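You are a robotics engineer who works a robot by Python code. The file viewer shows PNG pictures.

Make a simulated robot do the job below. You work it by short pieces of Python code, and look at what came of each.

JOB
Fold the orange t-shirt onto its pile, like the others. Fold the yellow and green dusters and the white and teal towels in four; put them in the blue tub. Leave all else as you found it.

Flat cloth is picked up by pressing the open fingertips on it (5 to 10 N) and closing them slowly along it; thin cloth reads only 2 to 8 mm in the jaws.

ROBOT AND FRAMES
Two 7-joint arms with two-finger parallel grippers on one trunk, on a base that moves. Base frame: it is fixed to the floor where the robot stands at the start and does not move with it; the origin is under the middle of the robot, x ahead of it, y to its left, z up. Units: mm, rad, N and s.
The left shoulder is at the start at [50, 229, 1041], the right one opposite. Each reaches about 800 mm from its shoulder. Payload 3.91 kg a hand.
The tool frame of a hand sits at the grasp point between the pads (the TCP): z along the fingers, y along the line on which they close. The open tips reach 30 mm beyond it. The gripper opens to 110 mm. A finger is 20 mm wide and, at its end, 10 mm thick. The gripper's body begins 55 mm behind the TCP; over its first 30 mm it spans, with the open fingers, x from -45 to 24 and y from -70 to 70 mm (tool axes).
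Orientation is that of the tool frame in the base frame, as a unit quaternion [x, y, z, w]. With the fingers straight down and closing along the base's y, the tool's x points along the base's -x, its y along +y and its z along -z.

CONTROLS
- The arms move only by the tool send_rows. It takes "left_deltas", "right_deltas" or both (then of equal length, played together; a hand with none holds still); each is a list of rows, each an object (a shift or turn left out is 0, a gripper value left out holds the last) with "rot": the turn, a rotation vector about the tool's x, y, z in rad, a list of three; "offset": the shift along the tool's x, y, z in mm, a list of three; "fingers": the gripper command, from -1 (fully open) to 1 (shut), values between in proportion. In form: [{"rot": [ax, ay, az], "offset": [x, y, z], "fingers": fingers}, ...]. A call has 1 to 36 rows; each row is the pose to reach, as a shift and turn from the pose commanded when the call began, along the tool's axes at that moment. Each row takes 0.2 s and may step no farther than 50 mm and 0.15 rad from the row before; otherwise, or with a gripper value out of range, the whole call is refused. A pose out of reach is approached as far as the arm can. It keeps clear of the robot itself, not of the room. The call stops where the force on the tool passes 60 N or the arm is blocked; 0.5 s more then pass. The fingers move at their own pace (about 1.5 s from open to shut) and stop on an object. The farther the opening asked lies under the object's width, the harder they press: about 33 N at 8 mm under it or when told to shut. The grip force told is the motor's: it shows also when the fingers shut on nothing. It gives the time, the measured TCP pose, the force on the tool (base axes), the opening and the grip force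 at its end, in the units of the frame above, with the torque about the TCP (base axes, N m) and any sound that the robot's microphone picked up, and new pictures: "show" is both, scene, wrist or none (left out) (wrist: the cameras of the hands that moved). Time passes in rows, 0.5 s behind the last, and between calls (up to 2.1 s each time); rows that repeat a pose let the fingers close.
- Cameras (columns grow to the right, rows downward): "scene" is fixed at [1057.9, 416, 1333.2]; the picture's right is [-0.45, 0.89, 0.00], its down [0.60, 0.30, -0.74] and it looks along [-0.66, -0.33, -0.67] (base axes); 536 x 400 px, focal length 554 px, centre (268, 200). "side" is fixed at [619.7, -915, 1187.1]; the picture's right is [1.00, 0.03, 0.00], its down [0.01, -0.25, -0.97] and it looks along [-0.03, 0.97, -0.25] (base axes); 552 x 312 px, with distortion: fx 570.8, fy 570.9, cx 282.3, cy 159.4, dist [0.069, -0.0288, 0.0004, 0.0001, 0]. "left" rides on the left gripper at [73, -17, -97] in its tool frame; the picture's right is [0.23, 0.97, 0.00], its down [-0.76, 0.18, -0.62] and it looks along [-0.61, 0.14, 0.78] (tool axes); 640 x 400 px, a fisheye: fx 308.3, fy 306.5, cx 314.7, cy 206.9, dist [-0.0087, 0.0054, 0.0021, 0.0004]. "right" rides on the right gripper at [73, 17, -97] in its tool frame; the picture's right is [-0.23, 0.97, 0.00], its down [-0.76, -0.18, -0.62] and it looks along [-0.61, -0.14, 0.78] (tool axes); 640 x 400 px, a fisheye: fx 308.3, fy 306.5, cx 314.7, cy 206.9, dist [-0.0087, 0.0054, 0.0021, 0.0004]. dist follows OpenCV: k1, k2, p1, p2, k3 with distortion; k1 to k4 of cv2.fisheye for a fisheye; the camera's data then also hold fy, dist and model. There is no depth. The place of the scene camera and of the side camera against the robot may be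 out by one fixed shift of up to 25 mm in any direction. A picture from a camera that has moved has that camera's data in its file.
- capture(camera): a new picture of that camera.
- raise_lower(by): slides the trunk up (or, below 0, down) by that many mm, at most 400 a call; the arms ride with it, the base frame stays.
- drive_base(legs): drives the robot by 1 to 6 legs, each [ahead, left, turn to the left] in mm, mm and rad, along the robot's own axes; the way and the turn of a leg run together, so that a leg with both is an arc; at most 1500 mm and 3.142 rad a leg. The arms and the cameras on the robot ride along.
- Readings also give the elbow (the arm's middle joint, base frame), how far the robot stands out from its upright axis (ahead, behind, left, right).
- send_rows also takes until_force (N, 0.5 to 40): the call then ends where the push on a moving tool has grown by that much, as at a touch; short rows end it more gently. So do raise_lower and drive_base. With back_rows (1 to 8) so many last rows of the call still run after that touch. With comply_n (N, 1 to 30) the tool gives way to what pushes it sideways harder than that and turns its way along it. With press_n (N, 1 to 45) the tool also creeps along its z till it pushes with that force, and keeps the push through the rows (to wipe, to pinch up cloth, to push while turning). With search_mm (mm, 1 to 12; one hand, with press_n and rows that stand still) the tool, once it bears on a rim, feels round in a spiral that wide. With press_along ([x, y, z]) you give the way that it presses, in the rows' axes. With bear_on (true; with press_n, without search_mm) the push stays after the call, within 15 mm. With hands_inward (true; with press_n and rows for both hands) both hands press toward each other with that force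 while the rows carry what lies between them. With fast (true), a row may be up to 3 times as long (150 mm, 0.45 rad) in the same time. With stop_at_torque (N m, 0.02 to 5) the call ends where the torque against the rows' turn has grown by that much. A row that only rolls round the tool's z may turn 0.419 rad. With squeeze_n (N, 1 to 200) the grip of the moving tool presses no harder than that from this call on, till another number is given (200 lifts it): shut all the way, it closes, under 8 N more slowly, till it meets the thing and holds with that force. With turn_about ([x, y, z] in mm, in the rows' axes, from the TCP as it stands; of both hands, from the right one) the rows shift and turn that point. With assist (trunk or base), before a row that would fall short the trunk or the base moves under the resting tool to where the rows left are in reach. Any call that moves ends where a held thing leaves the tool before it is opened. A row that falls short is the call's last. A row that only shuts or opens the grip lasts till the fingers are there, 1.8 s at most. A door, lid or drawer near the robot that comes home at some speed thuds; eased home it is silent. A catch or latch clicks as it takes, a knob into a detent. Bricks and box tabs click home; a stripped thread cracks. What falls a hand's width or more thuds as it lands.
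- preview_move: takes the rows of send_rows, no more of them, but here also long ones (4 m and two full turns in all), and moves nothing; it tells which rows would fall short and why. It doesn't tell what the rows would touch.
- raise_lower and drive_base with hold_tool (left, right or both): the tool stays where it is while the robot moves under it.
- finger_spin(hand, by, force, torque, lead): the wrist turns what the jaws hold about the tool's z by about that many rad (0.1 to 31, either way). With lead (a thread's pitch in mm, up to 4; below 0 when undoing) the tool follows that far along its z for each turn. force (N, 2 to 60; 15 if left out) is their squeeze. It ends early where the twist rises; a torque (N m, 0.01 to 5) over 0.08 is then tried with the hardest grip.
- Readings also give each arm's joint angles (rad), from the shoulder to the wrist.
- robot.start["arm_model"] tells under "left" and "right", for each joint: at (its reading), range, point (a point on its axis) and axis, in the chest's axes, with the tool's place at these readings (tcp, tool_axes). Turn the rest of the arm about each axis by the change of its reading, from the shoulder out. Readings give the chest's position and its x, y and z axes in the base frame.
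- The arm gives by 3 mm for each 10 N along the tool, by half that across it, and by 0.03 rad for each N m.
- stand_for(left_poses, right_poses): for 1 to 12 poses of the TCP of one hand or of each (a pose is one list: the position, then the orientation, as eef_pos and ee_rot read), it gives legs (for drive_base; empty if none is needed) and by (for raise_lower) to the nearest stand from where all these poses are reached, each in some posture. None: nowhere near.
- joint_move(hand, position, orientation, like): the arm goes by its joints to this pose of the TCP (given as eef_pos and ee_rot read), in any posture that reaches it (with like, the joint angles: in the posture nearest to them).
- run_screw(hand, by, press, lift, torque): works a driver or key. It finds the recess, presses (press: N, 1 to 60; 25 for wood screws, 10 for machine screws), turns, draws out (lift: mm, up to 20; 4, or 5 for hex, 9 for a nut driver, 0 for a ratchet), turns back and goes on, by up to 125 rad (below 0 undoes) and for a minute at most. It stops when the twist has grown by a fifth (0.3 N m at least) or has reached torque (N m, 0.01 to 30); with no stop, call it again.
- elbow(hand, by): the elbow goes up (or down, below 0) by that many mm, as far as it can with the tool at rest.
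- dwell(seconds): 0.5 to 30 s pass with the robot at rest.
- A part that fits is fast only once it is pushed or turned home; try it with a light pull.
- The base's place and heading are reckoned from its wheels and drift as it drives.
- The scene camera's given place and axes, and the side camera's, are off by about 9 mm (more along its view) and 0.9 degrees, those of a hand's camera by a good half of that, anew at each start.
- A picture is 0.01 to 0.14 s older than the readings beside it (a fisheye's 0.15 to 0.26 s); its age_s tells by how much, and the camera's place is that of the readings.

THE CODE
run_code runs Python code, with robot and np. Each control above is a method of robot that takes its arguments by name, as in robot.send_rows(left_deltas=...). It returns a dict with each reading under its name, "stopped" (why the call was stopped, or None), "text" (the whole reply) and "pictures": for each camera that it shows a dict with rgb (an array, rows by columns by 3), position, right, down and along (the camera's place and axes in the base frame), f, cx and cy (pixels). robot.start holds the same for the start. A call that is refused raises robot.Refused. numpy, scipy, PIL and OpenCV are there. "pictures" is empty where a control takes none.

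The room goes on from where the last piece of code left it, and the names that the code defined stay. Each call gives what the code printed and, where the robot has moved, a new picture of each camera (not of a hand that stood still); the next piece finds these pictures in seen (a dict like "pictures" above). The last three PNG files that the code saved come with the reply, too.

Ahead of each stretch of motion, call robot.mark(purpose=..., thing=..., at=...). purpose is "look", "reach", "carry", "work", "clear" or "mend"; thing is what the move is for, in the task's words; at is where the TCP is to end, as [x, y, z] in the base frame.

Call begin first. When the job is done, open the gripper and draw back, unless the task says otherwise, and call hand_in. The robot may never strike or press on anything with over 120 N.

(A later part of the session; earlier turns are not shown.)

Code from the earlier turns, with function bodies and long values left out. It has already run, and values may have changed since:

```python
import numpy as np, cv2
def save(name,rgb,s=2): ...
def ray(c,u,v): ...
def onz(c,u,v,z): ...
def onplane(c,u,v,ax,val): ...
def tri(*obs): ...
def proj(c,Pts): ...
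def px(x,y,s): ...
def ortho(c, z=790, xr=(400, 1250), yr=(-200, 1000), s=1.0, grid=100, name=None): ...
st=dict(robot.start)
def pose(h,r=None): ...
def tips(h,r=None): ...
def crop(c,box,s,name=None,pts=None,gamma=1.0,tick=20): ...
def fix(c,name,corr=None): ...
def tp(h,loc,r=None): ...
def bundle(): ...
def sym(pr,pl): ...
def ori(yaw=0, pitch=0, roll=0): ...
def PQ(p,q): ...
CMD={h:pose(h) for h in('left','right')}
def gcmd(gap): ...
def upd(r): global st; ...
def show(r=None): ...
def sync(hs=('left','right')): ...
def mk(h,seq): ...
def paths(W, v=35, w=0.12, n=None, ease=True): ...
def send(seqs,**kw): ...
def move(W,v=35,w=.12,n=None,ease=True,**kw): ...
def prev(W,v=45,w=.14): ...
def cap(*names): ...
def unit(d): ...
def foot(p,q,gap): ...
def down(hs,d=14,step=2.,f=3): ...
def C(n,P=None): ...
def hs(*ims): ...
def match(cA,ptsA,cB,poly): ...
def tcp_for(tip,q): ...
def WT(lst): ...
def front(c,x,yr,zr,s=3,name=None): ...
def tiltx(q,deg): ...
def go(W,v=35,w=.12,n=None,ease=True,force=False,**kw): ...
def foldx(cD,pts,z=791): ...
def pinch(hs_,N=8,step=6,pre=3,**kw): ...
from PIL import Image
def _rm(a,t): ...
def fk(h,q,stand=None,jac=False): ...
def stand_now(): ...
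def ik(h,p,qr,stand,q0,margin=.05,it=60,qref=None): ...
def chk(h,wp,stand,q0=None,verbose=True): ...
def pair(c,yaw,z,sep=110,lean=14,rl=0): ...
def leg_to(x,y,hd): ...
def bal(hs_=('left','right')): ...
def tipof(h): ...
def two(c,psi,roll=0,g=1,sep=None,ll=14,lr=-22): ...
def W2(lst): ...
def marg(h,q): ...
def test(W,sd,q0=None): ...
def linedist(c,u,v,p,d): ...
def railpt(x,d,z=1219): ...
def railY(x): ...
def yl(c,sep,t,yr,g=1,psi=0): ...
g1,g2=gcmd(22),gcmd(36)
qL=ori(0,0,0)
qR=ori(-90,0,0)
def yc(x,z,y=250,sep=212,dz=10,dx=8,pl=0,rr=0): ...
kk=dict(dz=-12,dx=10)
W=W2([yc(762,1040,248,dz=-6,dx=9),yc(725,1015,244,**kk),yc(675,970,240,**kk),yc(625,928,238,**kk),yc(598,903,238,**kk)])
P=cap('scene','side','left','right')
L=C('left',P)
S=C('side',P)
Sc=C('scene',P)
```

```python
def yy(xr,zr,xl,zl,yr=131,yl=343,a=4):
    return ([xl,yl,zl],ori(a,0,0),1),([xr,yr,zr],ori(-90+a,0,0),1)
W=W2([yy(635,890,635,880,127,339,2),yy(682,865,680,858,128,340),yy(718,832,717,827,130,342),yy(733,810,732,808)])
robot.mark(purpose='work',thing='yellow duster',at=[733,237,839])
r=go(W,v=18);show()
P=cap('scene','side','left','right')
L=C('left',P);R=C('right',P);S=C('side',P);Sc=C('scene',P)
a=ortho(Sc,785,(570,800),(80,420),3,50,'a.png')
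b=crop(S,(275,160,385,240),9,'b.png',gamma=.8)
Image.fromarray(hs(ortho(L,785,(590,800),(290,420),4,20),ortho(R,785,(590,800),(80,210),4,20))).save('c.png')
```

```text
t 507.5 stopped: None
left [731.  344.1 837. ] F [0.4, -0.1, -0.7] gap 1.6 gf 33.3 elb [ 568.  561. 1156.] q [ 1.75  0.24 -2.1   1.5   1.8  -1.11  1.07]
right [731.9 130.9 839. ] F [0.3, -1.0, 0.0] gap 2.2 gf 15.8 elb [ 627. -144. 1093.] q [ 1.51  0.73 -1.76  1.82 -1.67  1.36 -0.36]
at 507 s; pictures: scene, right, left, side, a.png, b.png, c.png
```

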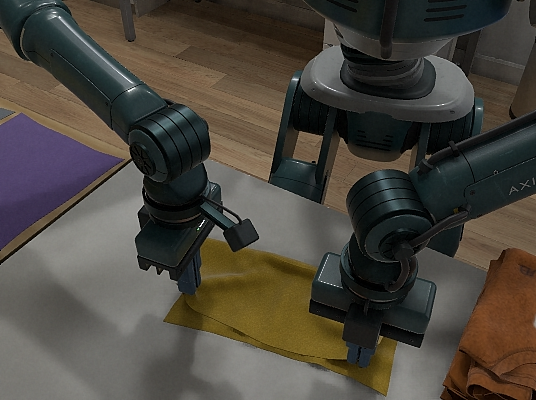

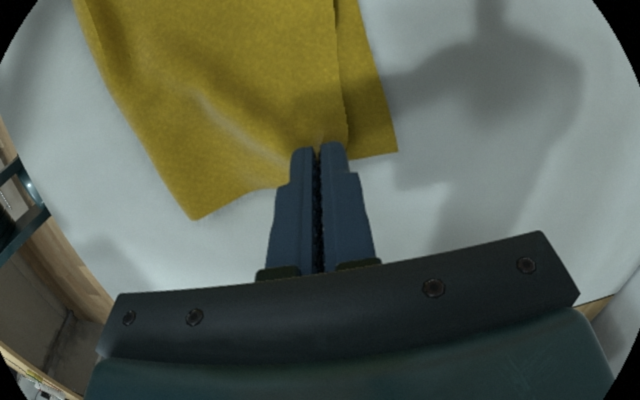

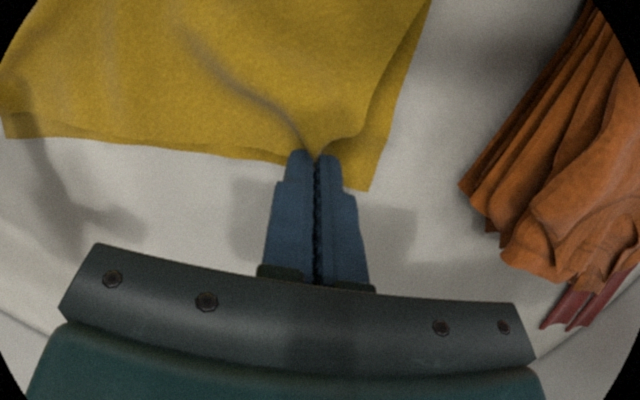

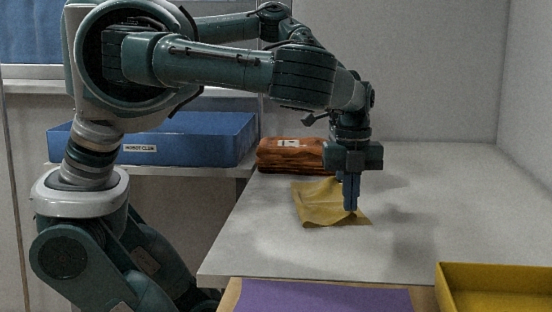

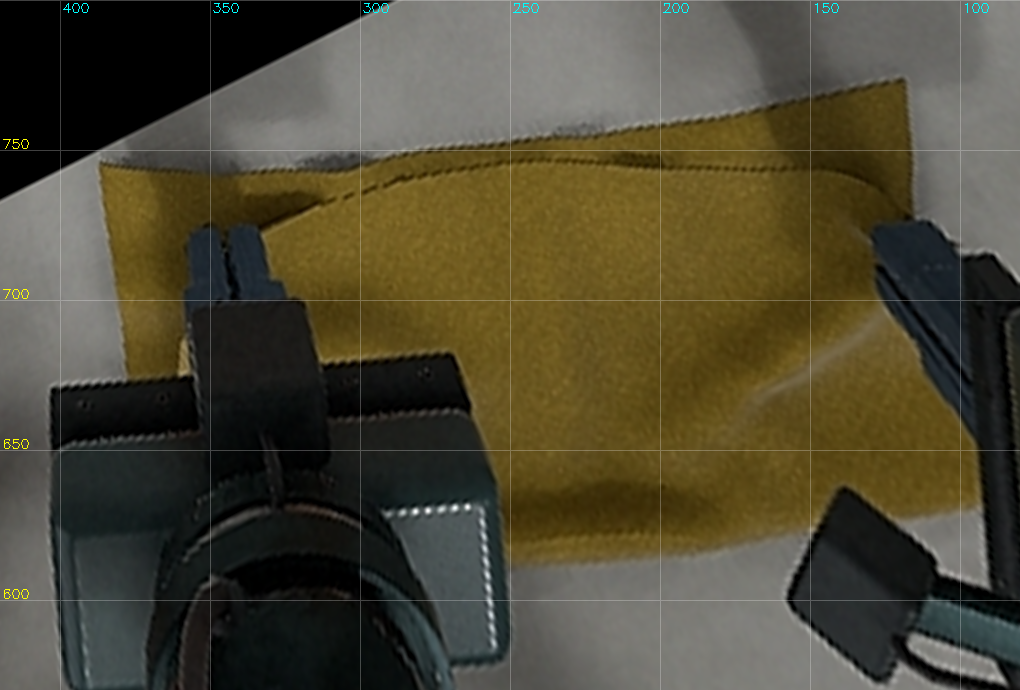

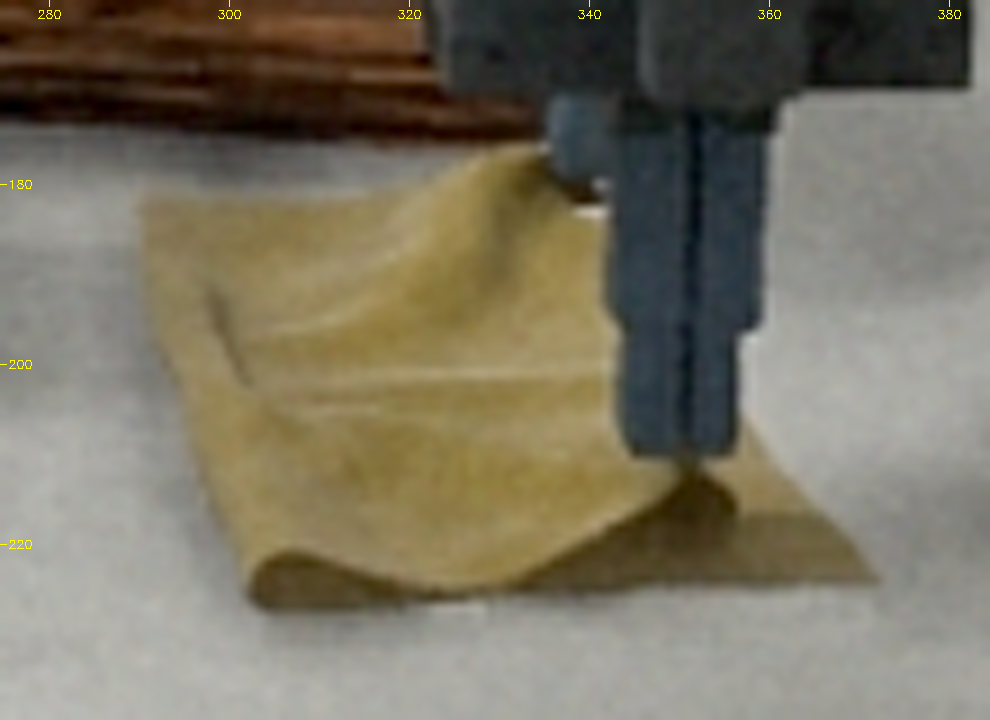

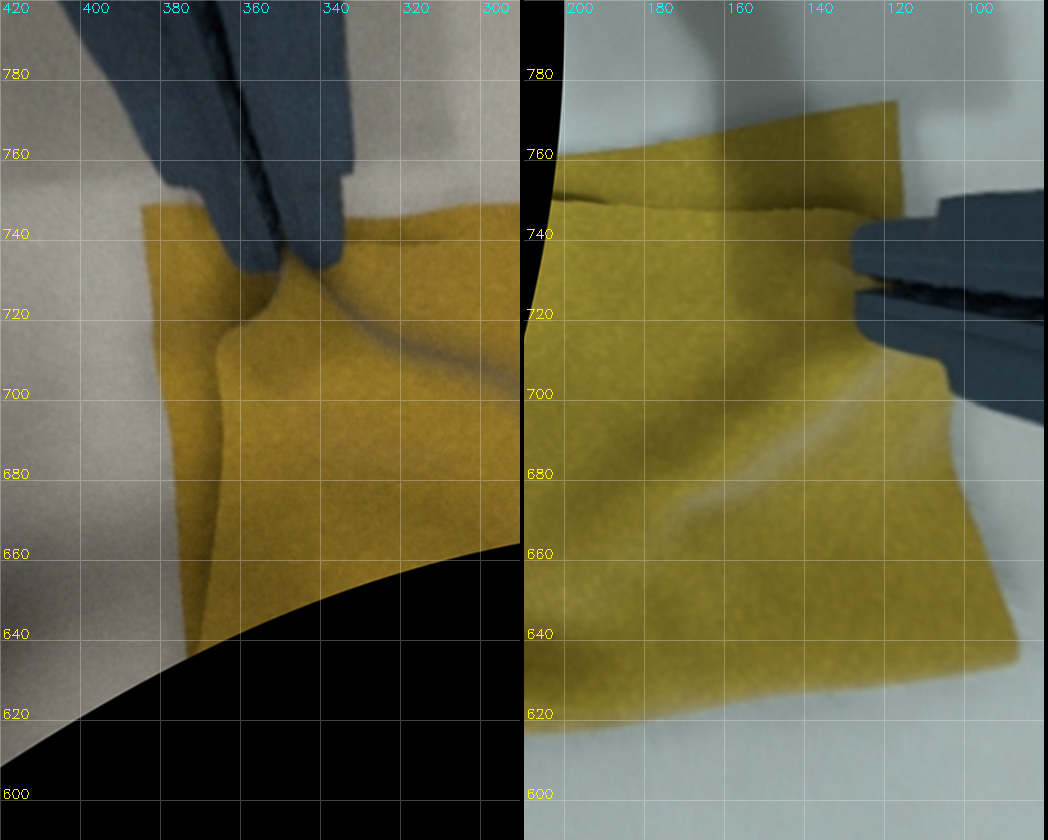

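```python
W=W2([yy(752,808,741,806,131,346),yy(749,798,740,797,131,346),yy(747,792,739,791,131,346)])
robot.mark(purpose='work',thing='yellow duster',at=[743,238,822])
r=go(W,v=9)
robot.mark(purpose='clear',thing='yellow duster',at=[715,240,900])
def yg(t,g): return tuple((a,b,g) for a,b,_ in t)
g4=gcmd(30)
W=W2([yg(yy(747,800,739,799,131,346),g4),yg(yy(745,830,735,830,131,346),g4),(([700,345,872],ori(4,5,0),g2),([738,140,874],ori(-70,-5,0),g2))])
s=paths(W,20,.12)
seq={h:[(CMD[h][0],CMD[h][1],g4)]+s[h][0:0]+[(p,q,min(g,g4)) for p,q,g in s[h]] for h in s}
r=send(seq);show()
P=cap('scene','side','left','right')
L=C('left',P);R=C('right',P);S=C('side',P);Sc=C('scene',P)
a=ortho(Sc,785,(570,800),(80,420),3,50,'a.png')
b=crop(S,(275,160,385,240),9,'b.png',gamma=.8)
Image.fromarray(hs(ortho(L,786,(570,800),(200,420),3,20),ortho(R,786,(570,800),(80,300),3,20))).save('c.png')
```

```text
t 511.4 stopped: None
left [696.9 345.6 900.8] F [0.6, -0.5, -0.6] gap 34.6 gf 0.1 elb [ 545.  584. 1210.] q [ 1.94  0.32 -2.08  1.77  1.78 -1.11  1.23]
right [738.2 136.9 903.3] F [0.1, -1.2, 0.0] gap 35.2 gf 0.1 elb [ 623. -152. 1117.] q [ 1.6   0.76 -1.67  1.82 -1.52  1.42 -0.7 ]
at 511 s; pictures: scene, right, left, side, a.png, b.png, c.png
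```

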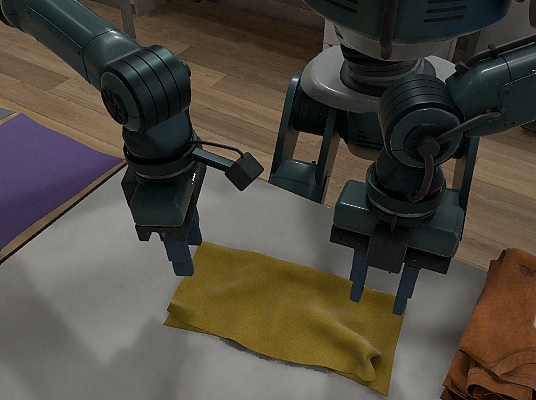

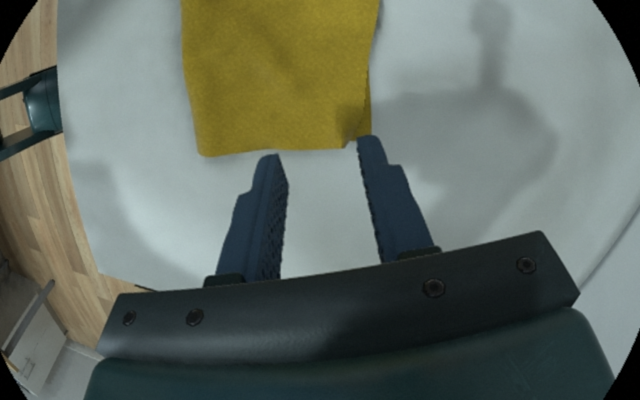

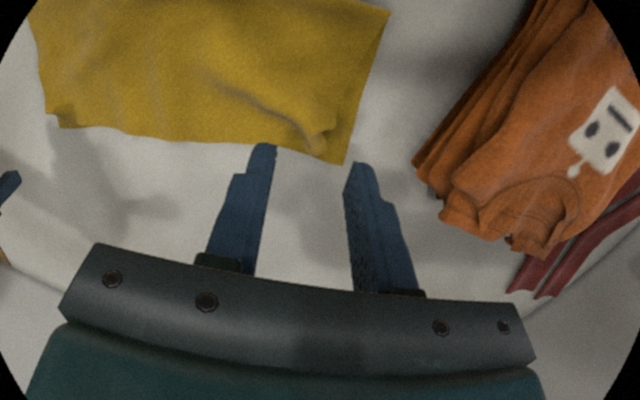

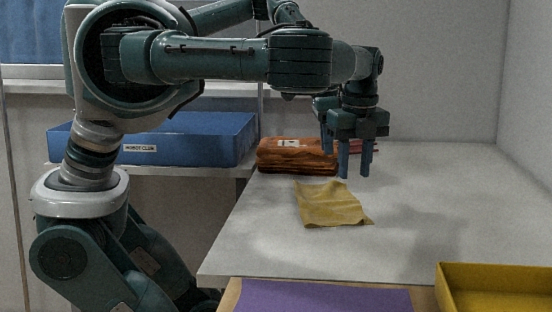

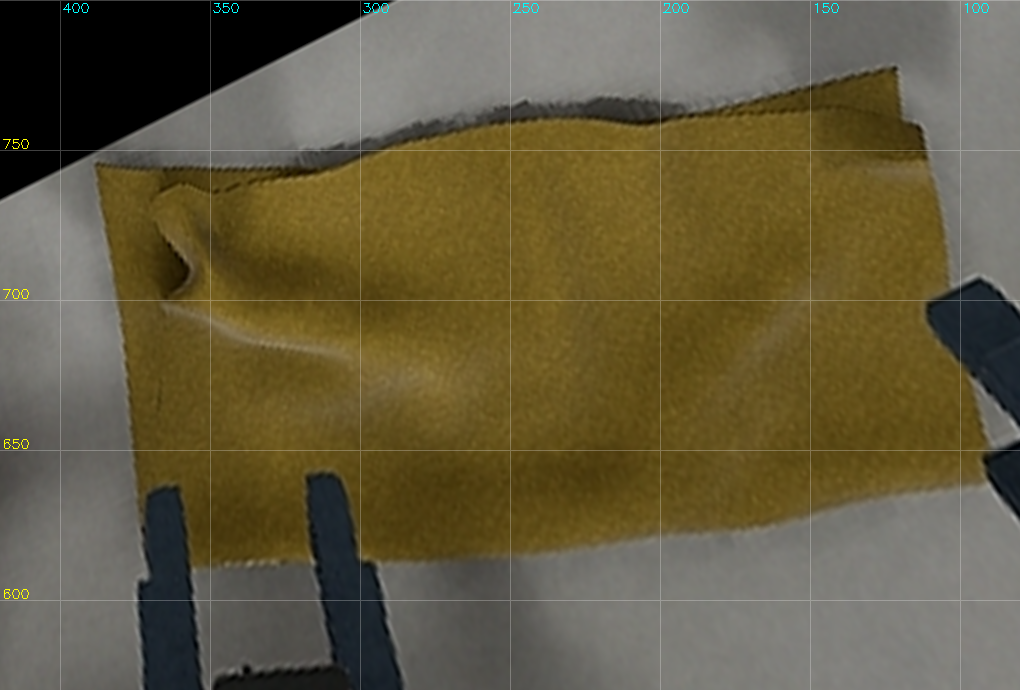

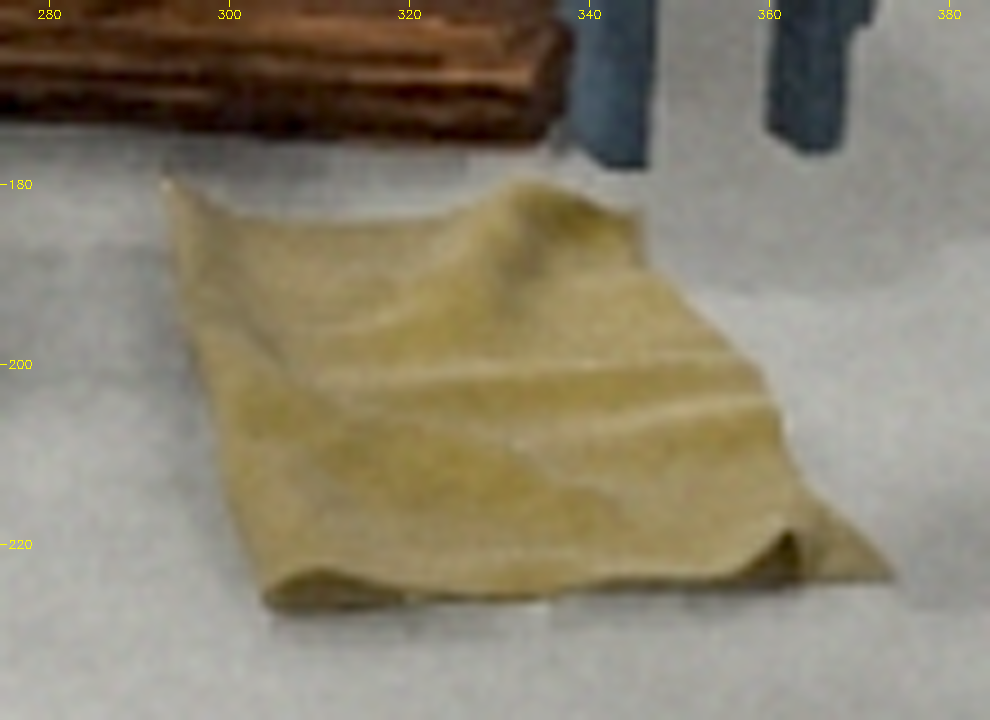

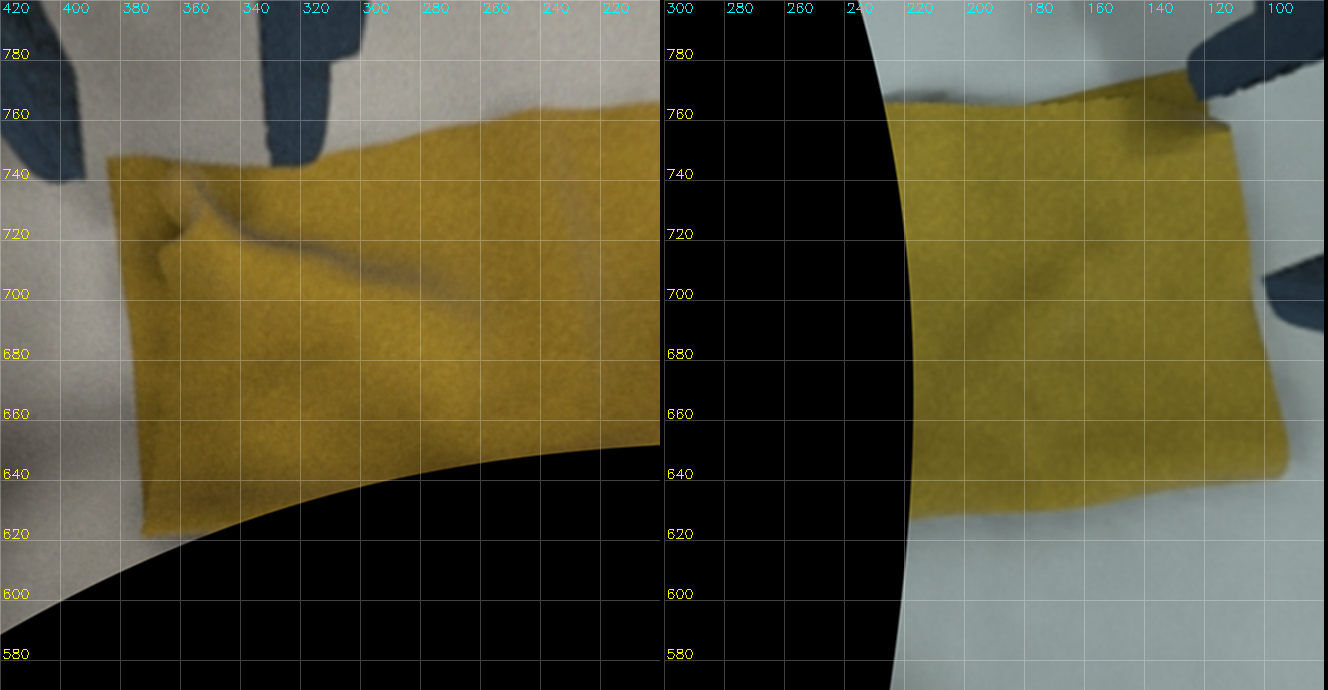

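```python
SEP=84;g5=gcmd(40)
W=W2([(([660,305,862],ori(5,10,0),g5),([745,180,864],ori(-35,-15,0),g5)),two([687,244,835],3,0,g5,sep=100),two([687,244,810],7,0,g5),two([687,244,795],7,0,g5)])
robot.mark(purpose='reach',thing='yellow duster',at=[687,244,815])
r=go(W,v=28,w=.13)
if r is not None:
    r=down(('left','right'),14)
show();print(tipof('left'),tipof('right'))
P=cap('scene','side','left','right')
L=C('left',P);R=C('right',P);S=C('side',P);Sc=C('scene',P)
Image.fromarray(hs(ortho(L,786,(590,800),(80,420),2.5,20),ortho(R,786,(590,800),(80,420),2.5,20))).save('c.png')
```

```text
t 516.1 stopped: stopped in row 5 (left hand): the force on the tool changed by as much as was asked; the commanded pose now lies on the row's line, as far along as the tool got
left [637.1 239.2 816. ] F [1.0, 0.0, -0.4] gap 40.3 gf 0.0 elb [ 582.  474. 1181.] q [ 1.83 -0.05 -2.17  1.85  1.4  -0.98  1.91]
right [739.3 250.2 817. ] F [0.1, -1.2, 0.1] gap 38.1 gf 0.1 elb [ 660.    4. 1053.] q [ 1.38  0.23 -1.66  1.15 -1.37  1.59 -2.18]
[644.32319095 240.06210635 786.89532194] [728.21700056 248.95376281 789.15015231]
at 516 s; pictures: scene, right, left, side, c.png
```

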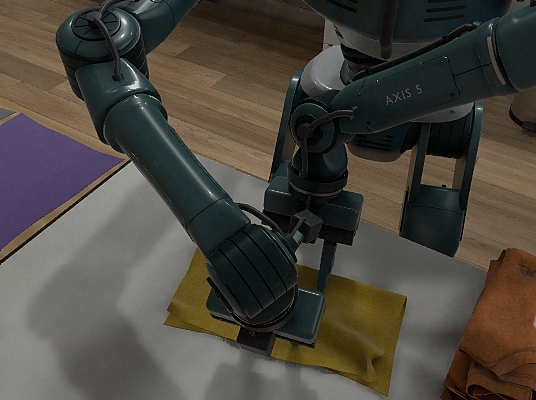

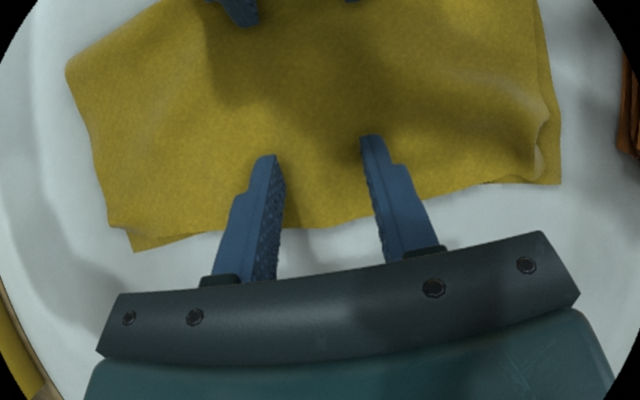

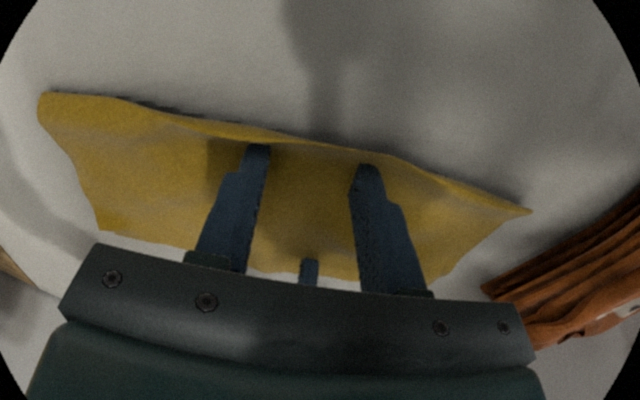

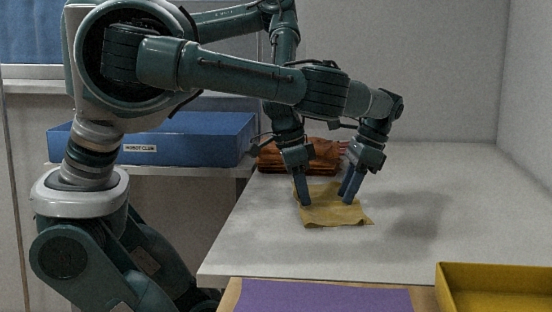

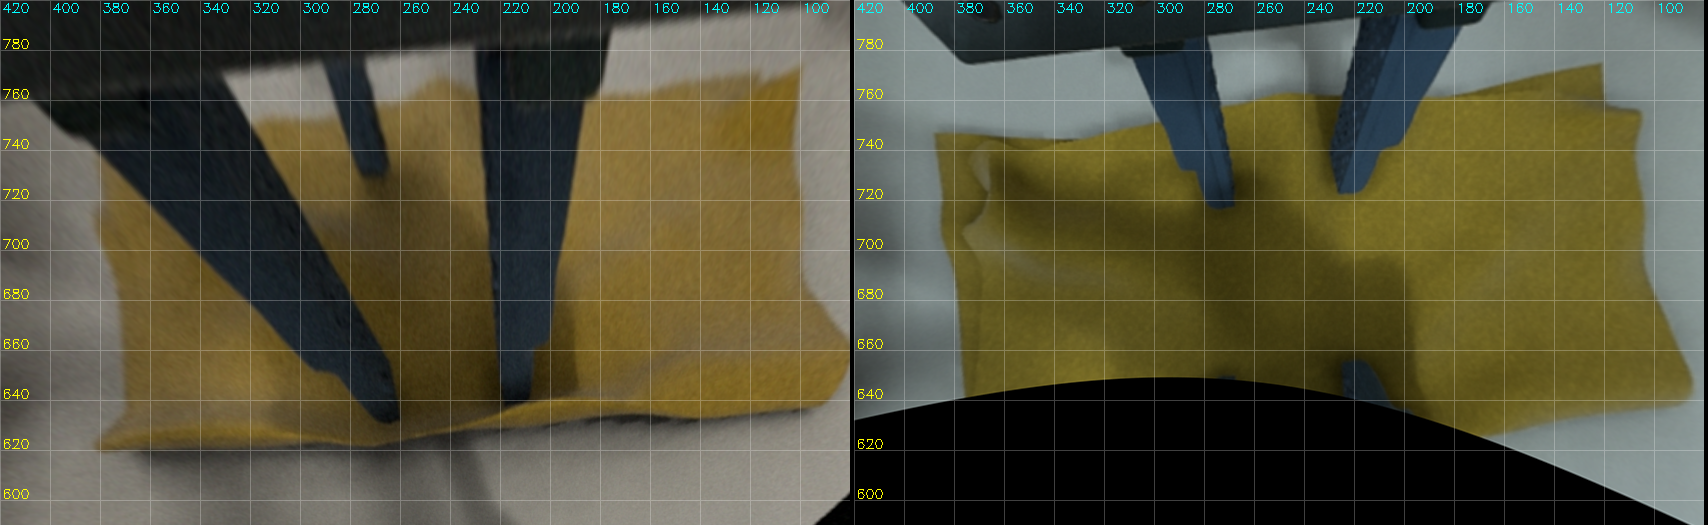

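```python
robot.mark(purpose='work',thing='yellow duster',at=[687,244,814])
r=pinch(('left','right'),N=8)
show();print(tipof('left'),tipof('right'))
ok=all(st[h+'_finger_gap']>1.2 for h in ('left','right'))
if ok:
    SEP=83
    W=W2([two([687,244,812],7,0),two([687,244,855],7,0)])
    robot.mark(purpose='work',thing='yellow duster',at=[687,244,883])
    r=go(W,v=15);show()
P=cap('scene','side','left','right')
L=C('left',P);R=C('right',P);S=C('side',P);Sc=C('scene',P)
a=crop(Sc,(160,190,420,400),4,'a.png',gamma=.7)
b=crop(S,(270,140,400,240),7,'b.png',gamma=.8)
```

```text
t 524.7 stopped: None
left [638.6 239.2 815.2] F [0.9, 0.8, 9.1] gap 5.4 gf 4.4 elb [ 582.  475. 1179.] q [ 1.82 -0.05 -2.17  1.84  1.4  -0.98  1.9 ]
right [737.6 250.6 815.8] F [-0.6, -0.9, 7.8] gap 9.0 gf 16.7 elb [ 659.    5. 1052.] q [ 1.38  0.22 -1.66  1.14 -1.37  1.59 -2.18]
[645.82448417 240.05489509 786.09543021] [726.40597463 249.35906541 787.9943553 ]
t 526.3 stopped: None
left [637.7 238.4 883.3] F [1.2, -0.2, -0.8] gap 1.9 gf 32.7 elb [ 568.  490. 1221.] q [ 1.96  0.01 -2.05  1.9   1.55 -1.06  1.82]
right [739.8 249.3 882.9] F [-0.1, -1.3, -0.2] gap 2.2 gf 33.2 elb [ 664.   -5. 1085.] q [ 1.48  0.26 -1.6   1.22 -1.31  1.69 -2.12]
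at 526 s; pictures: scene, right, left, side, a.png, b.png
```

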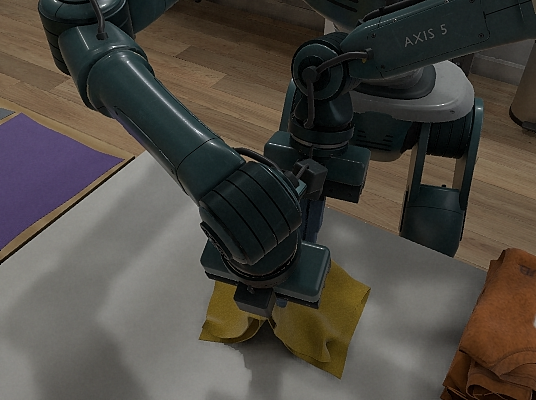

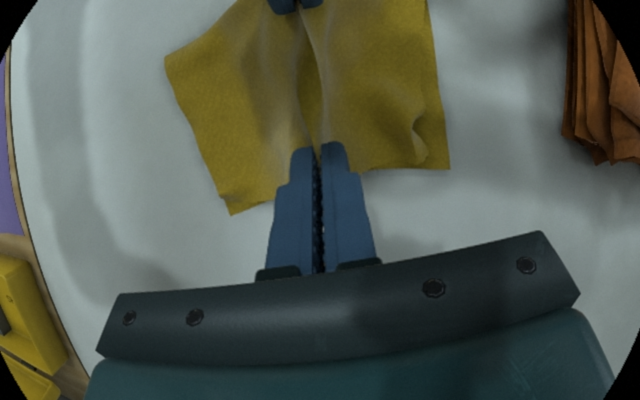

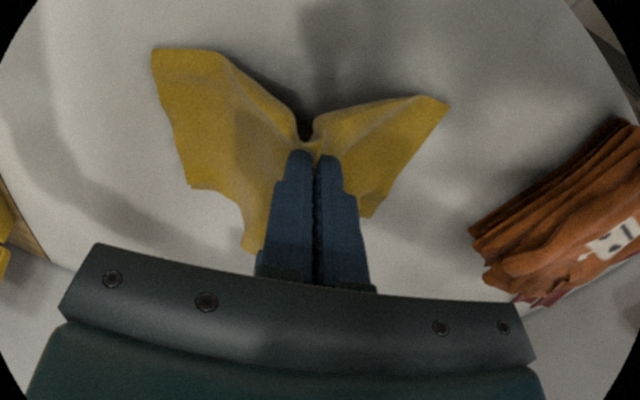

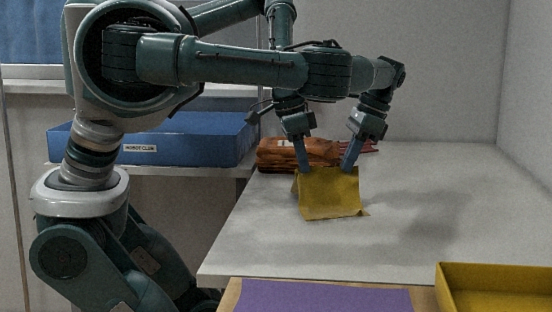

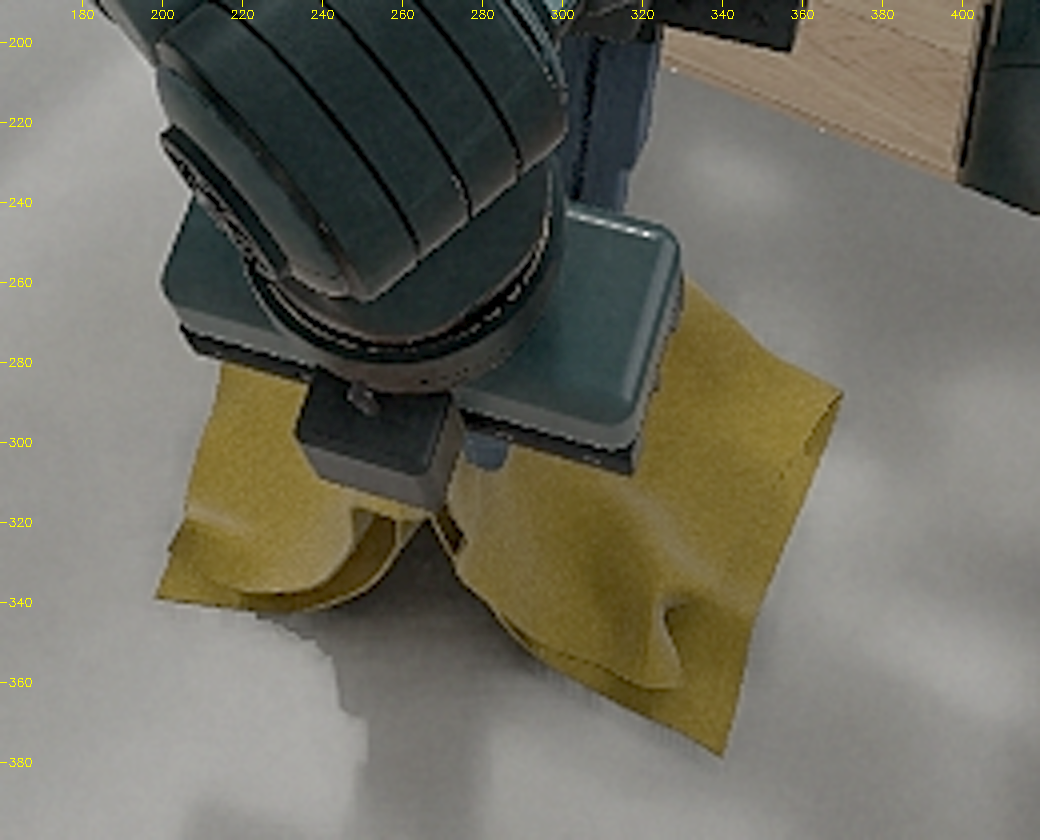

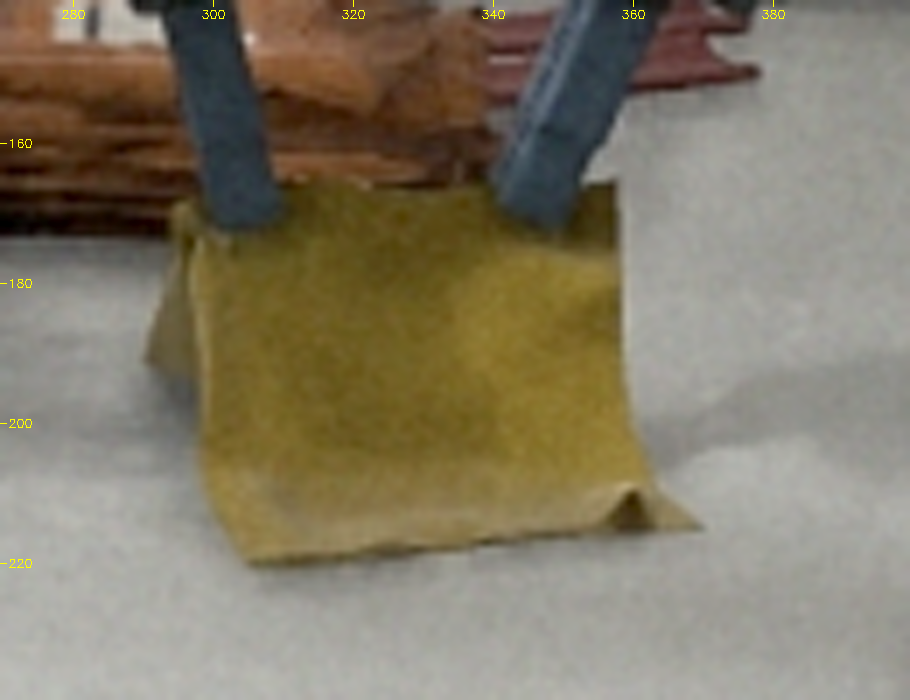

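```python
W=W2([two([688,246,905],7,0),two([692,262,965],-2,3),two([710,315,1022],-38,10,ll=17,lr=-19)])
robot.mark(purpose='carry',thing='yellow duster',at=[708,311,1050])
r=go(W,v=26,w=.1);show()
P=cap('scene','side','left','right')
L=C('left',P);R=C('right',P);S=C('side',P);Sc=C('scene',P)
a=crop(Sc,(230,130,430,350),4.5,'a.png',gamma=.7)
b=crop(S,(270,50,400,190),7,'b.png',gamma=.8)
```

```text
t 529.1 stopped: None
left [ 666.6  342.1 1049.1] F [3.3, -2.6, -0.8] gap 1.9 gf 33.5 elb [ 489.  628. 1261.] q [ 2.15  0.51 -1.8   2.02  1.74 -1.27  0.62]
right [ 746.8  279.9 1050.4] F [-2.5, 0.3, 0.6] gap 2.2 gf 33.1 elb [ 656.  -51. 1162.] q [ 1.74  0.4  -1.44  1.43 -1.18  1.51 -1.27]
at 529 s; pictures: scene, right, left, side, a.png, b.png
```

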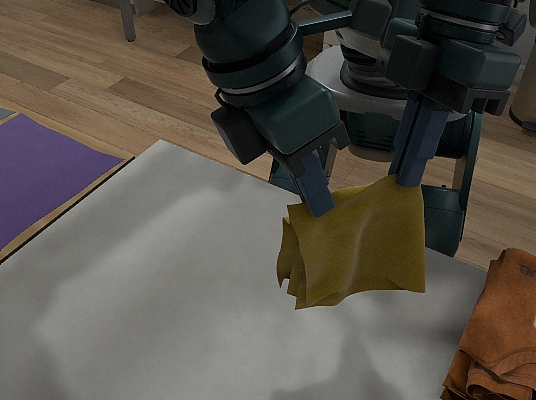

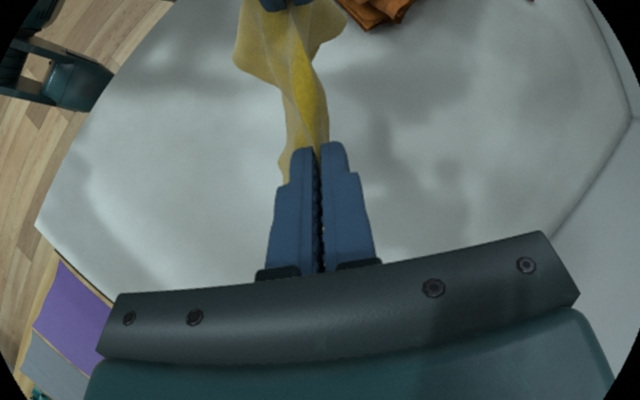

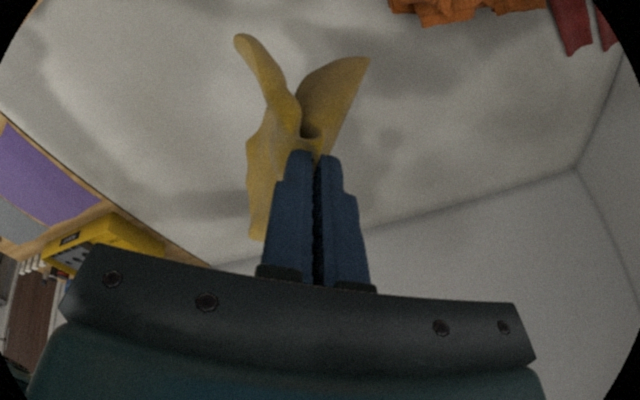

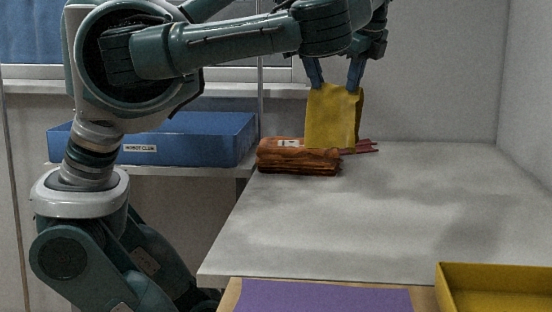

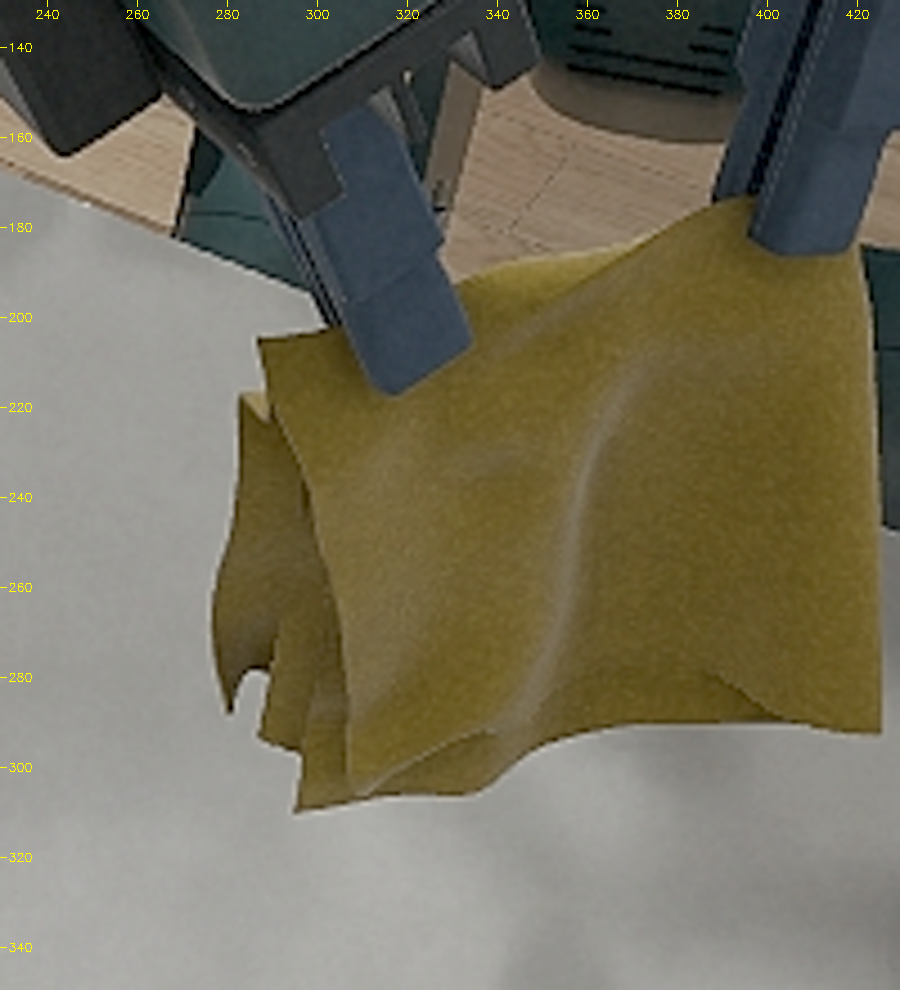

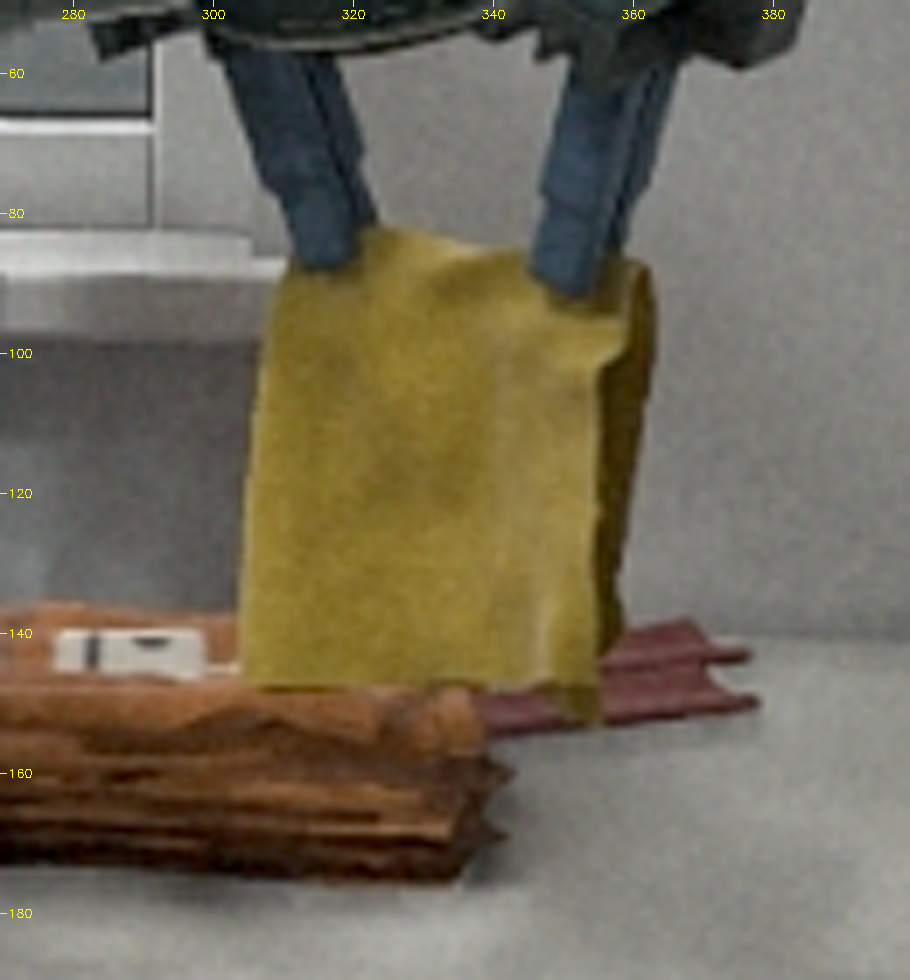

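```python
leg=leg_to(255,228,64);print(leg)
robot.mark(purpose='carry',thing='yellow duster',at=[434,641,1050])
r=robot.drive_base(legs=[leg]);upd(r);sync();show();print(stand_now());print(r['text'][:300])
print(tipof('left'),tipof('right'))
P=cap('scene','side','left','right')
L=C('left',P);R=C('right',P);S=C('side',P);Sc=C('scene',P)
Image.fromarray(hs(ortho(L,790,(200,600),(520,1000),1.6,50),ortho(R,790,(200,600),(520,1000),1.6,50))).save('c.png')
```

```text
[-6.738367195211505, 12.678494661153984, 0.9514510354345539]
t 532.1 stopped: None
left [ 385.3  623.5 1049.2] F [3.7, 1.2, -0.8] gap 2.2 gf 33.5 elb [  49.  642. 1261.] q [ 2.15  0.51 -1.8   2.02  1.74 -1.27  0.62]
right [ 482.7  653.7 1050. ] F [-1.6, -1.7, 0.5] gap 2.2 gf 32.8 elb [ 703.  389. 1162.] q [ 1.74  0.41 -1.44  1.44 -1.18  1.51 -1.26]
(255.9, 227.4, np.float64(64.641833502706), 1111.2)
t: 532.1
left_eef_pos: [385.3, 623.5, 1049.2]
left_ee_rot: [-0.132, 0.976, 0.108, 0.135]
left_contact_force: [3.7, 1.2, -0.8]
left_wrist_torque: [-0.02, 0.01, -0.01]
left_finger_gap: 2.2
left_grip_force: 33.5
left_joint angles: [2.155, 0.513, -1.805, 2.018, 1.737, -1.274, 0.618]
left_elbow: [49.1, 6
[ 392.35102266  630.89450079 1020.99353908] [ 471.84975721  655.7545407  1022.10643275]
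at 532 s; pictures: scene, right, left, side, c.png
```

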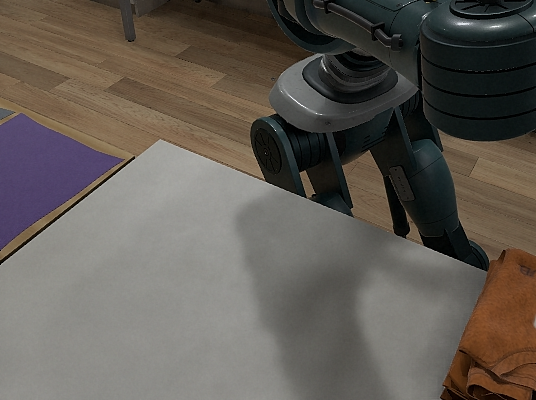

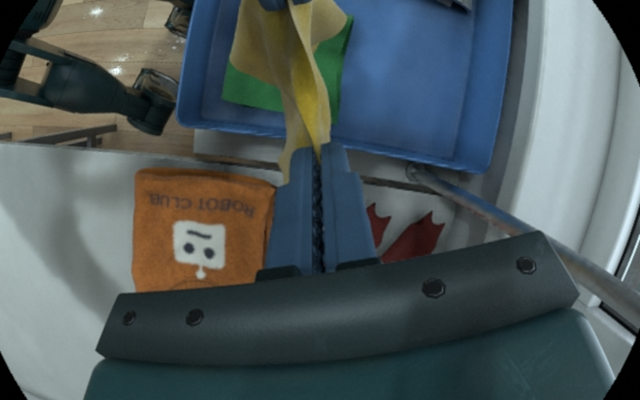

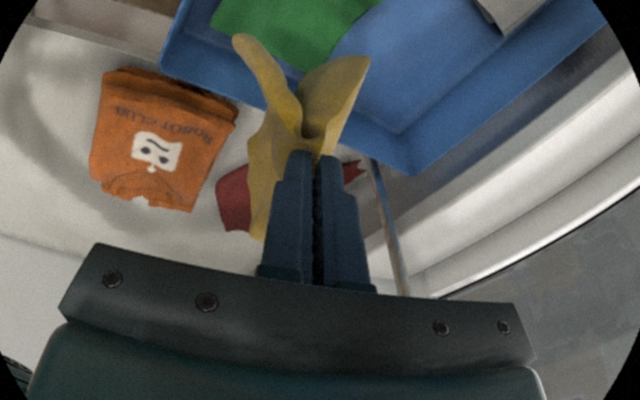

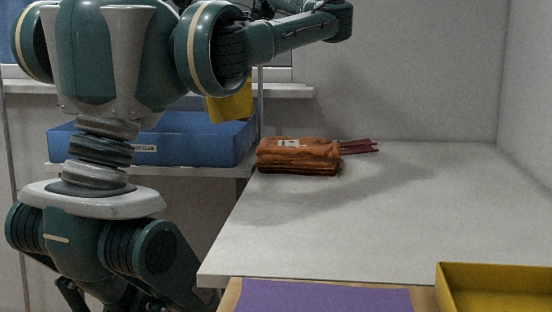

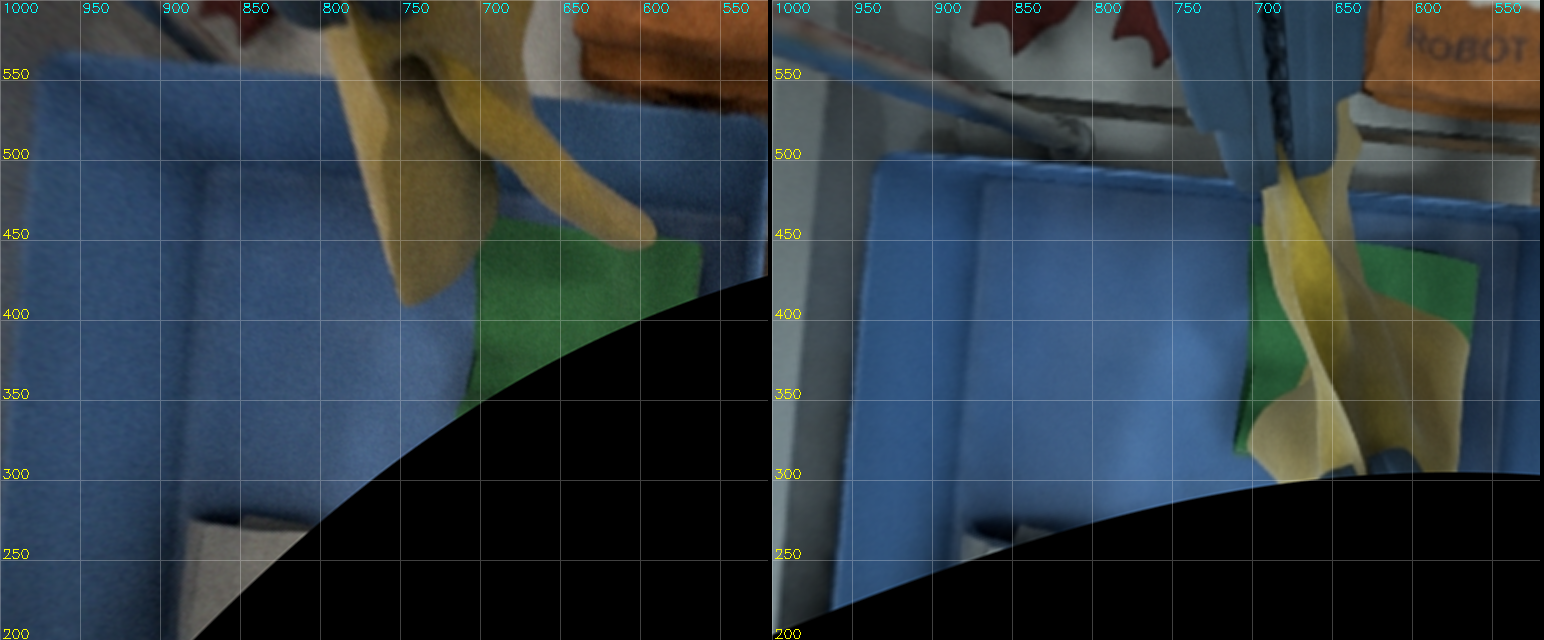

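```python
SEP=82;kt=dict(ll=17,lr=-19)
path=[two([390,730,1010],4,28,**kt),two([358,815,985],-5,44,**kt),two([357,838,945],-5,48,**kt),two([355,830,915],-5,48,**kt),two([352,790,880],-5,42,**kt),two([349,752,840],-5,30,**kt),two([347,732,812],-5,20,**kt)]
W=W2(path)
sd=stand_now()
for h in W: chk(h,W[h],sd)
print(robot.preview_move(**{h+'_deltas':mk(h,x) for h,x in W.items()})['text'])
for p,q,g in W['right']:
    pts=[p+q.apply([x,y,z]) for x in(-45,24) for y in(-70,-35,0,35,70) for z in(-55,-85,-120)]
    print('body-post',min(np.hypot(a[0]-515,a[1]-817) for a in pts).round())
print('sill', onz(R,560,120,1000).round(), onz(R,525,100,790).round())
```

```text
l [ 341.  713. 1035.] err 0 0.00 q [ 2.15  0.7  -1.94  2.07  1.41 -1.22  0.27] elb [  -5.  643. 1241.] wr [ 292.  624. 1196.]
l [ 307.  799. 1006.] err 0 0.00 q [ 2.06  0.87 -2.08  2.04  0.98 -1.    0.08] elb [ -50.  642. 1204.] wr [ 240.  678. 1136.]
l [306. 821. 964.] err 0 0.00 q [ 1.95  0.86 -2.12  2.    0.75 -0.94  0.18] elb [ -44.  651. 1181.] wr [ 238.  691. 1086.]
l [304. 813. 934.] err 0 0.00 q [ 1.88  0.85 -2.14  2.02  0.64 -0.95  0.26] elb [ -41.  655. 1167.] wr [ 236.  683. 1056.]
l [301. 775. 901.] err 0 0.00 q [ 1.83  0.86 -2.15  2.09  0.66 -0.97  0.31] elb [ -41.  657. 1157.] wr [ 235.  659. 1036.]
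l [298. 742. 865.] err 0 0.00 q [ 1.81  0.84 -2.17  2.09  0.85 -0.9   0.27] elb [ -37.  660. 1151.] wr [ 235.  656. 1022.]
l [297. 727. 839.] err 0 0.00 q [ 1.79  0.83 -2.19  2.03  1.06 -0.82  0.17] elb [ -31.  662. 1147.] wr [ 236.  669. 1010.]
r [ 442.  720. 1037.] err 0 0.00 q [ 1.71  0.35 -1.5   1.5  -1.46  1.12 -1.  ] elb [ 690.  404. 1154.] wr [ 509.  640. 1196.]
r [ 407.  791. 1007.] err 0 0.00 q [ 1.67  0.2  -1.62  1.42 -1.88  0.81 -0.68] elb [ 654.  433. 1140.] wr [ 458.  661. 1137.]
r [406. 813. 966.] err 0 0.00 q [ 1.59  0.16 -1.67  1.35 -2.03  0.69 -0.63] elb [ 644.  441. 1114.] wr [ 456.  674. 1086.]
r [404. 805. 936.] err 0 0.00 q [ 1.54  0.17 -1.7   1.38 -2.12  0.66 -0.56] elb [ 646.  439. 1098.] wr [ 454.  666. 1056.]
r [401. 767. 903.] err 0 0.00 q [ 1.51  0.22 -1.73  1.5  -2.11  0.72 -0.51] elb [ 659.  430. 1089.] wr [ 452.  641. 1037.]
r [398. 733. 867.] err 0 0.00 q [ 1.5   0.22 -1.76  1.5  -1.9   0.8  -0.59] elb [ 659.  430. 1085.] wr [ 452.  639. 1022.]
r [397. 718. 841.] err 0 0.00 q [ 1.47  0.19 -1.76  1.42 -1.7   0.88 -0.71] elb [ 650.  435. 1077.] wr [ 453.  651. 1009.]
every row is in reach
body-post 51.0
body-post 46.0
body-post 41.0
body-post 46.0
body-post 59.0
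body-post 71.0
body-post 74.0
sill [ 424.  838. 1000.] [379. 995. 790.]
at 533 s; pictures: scene, side
```

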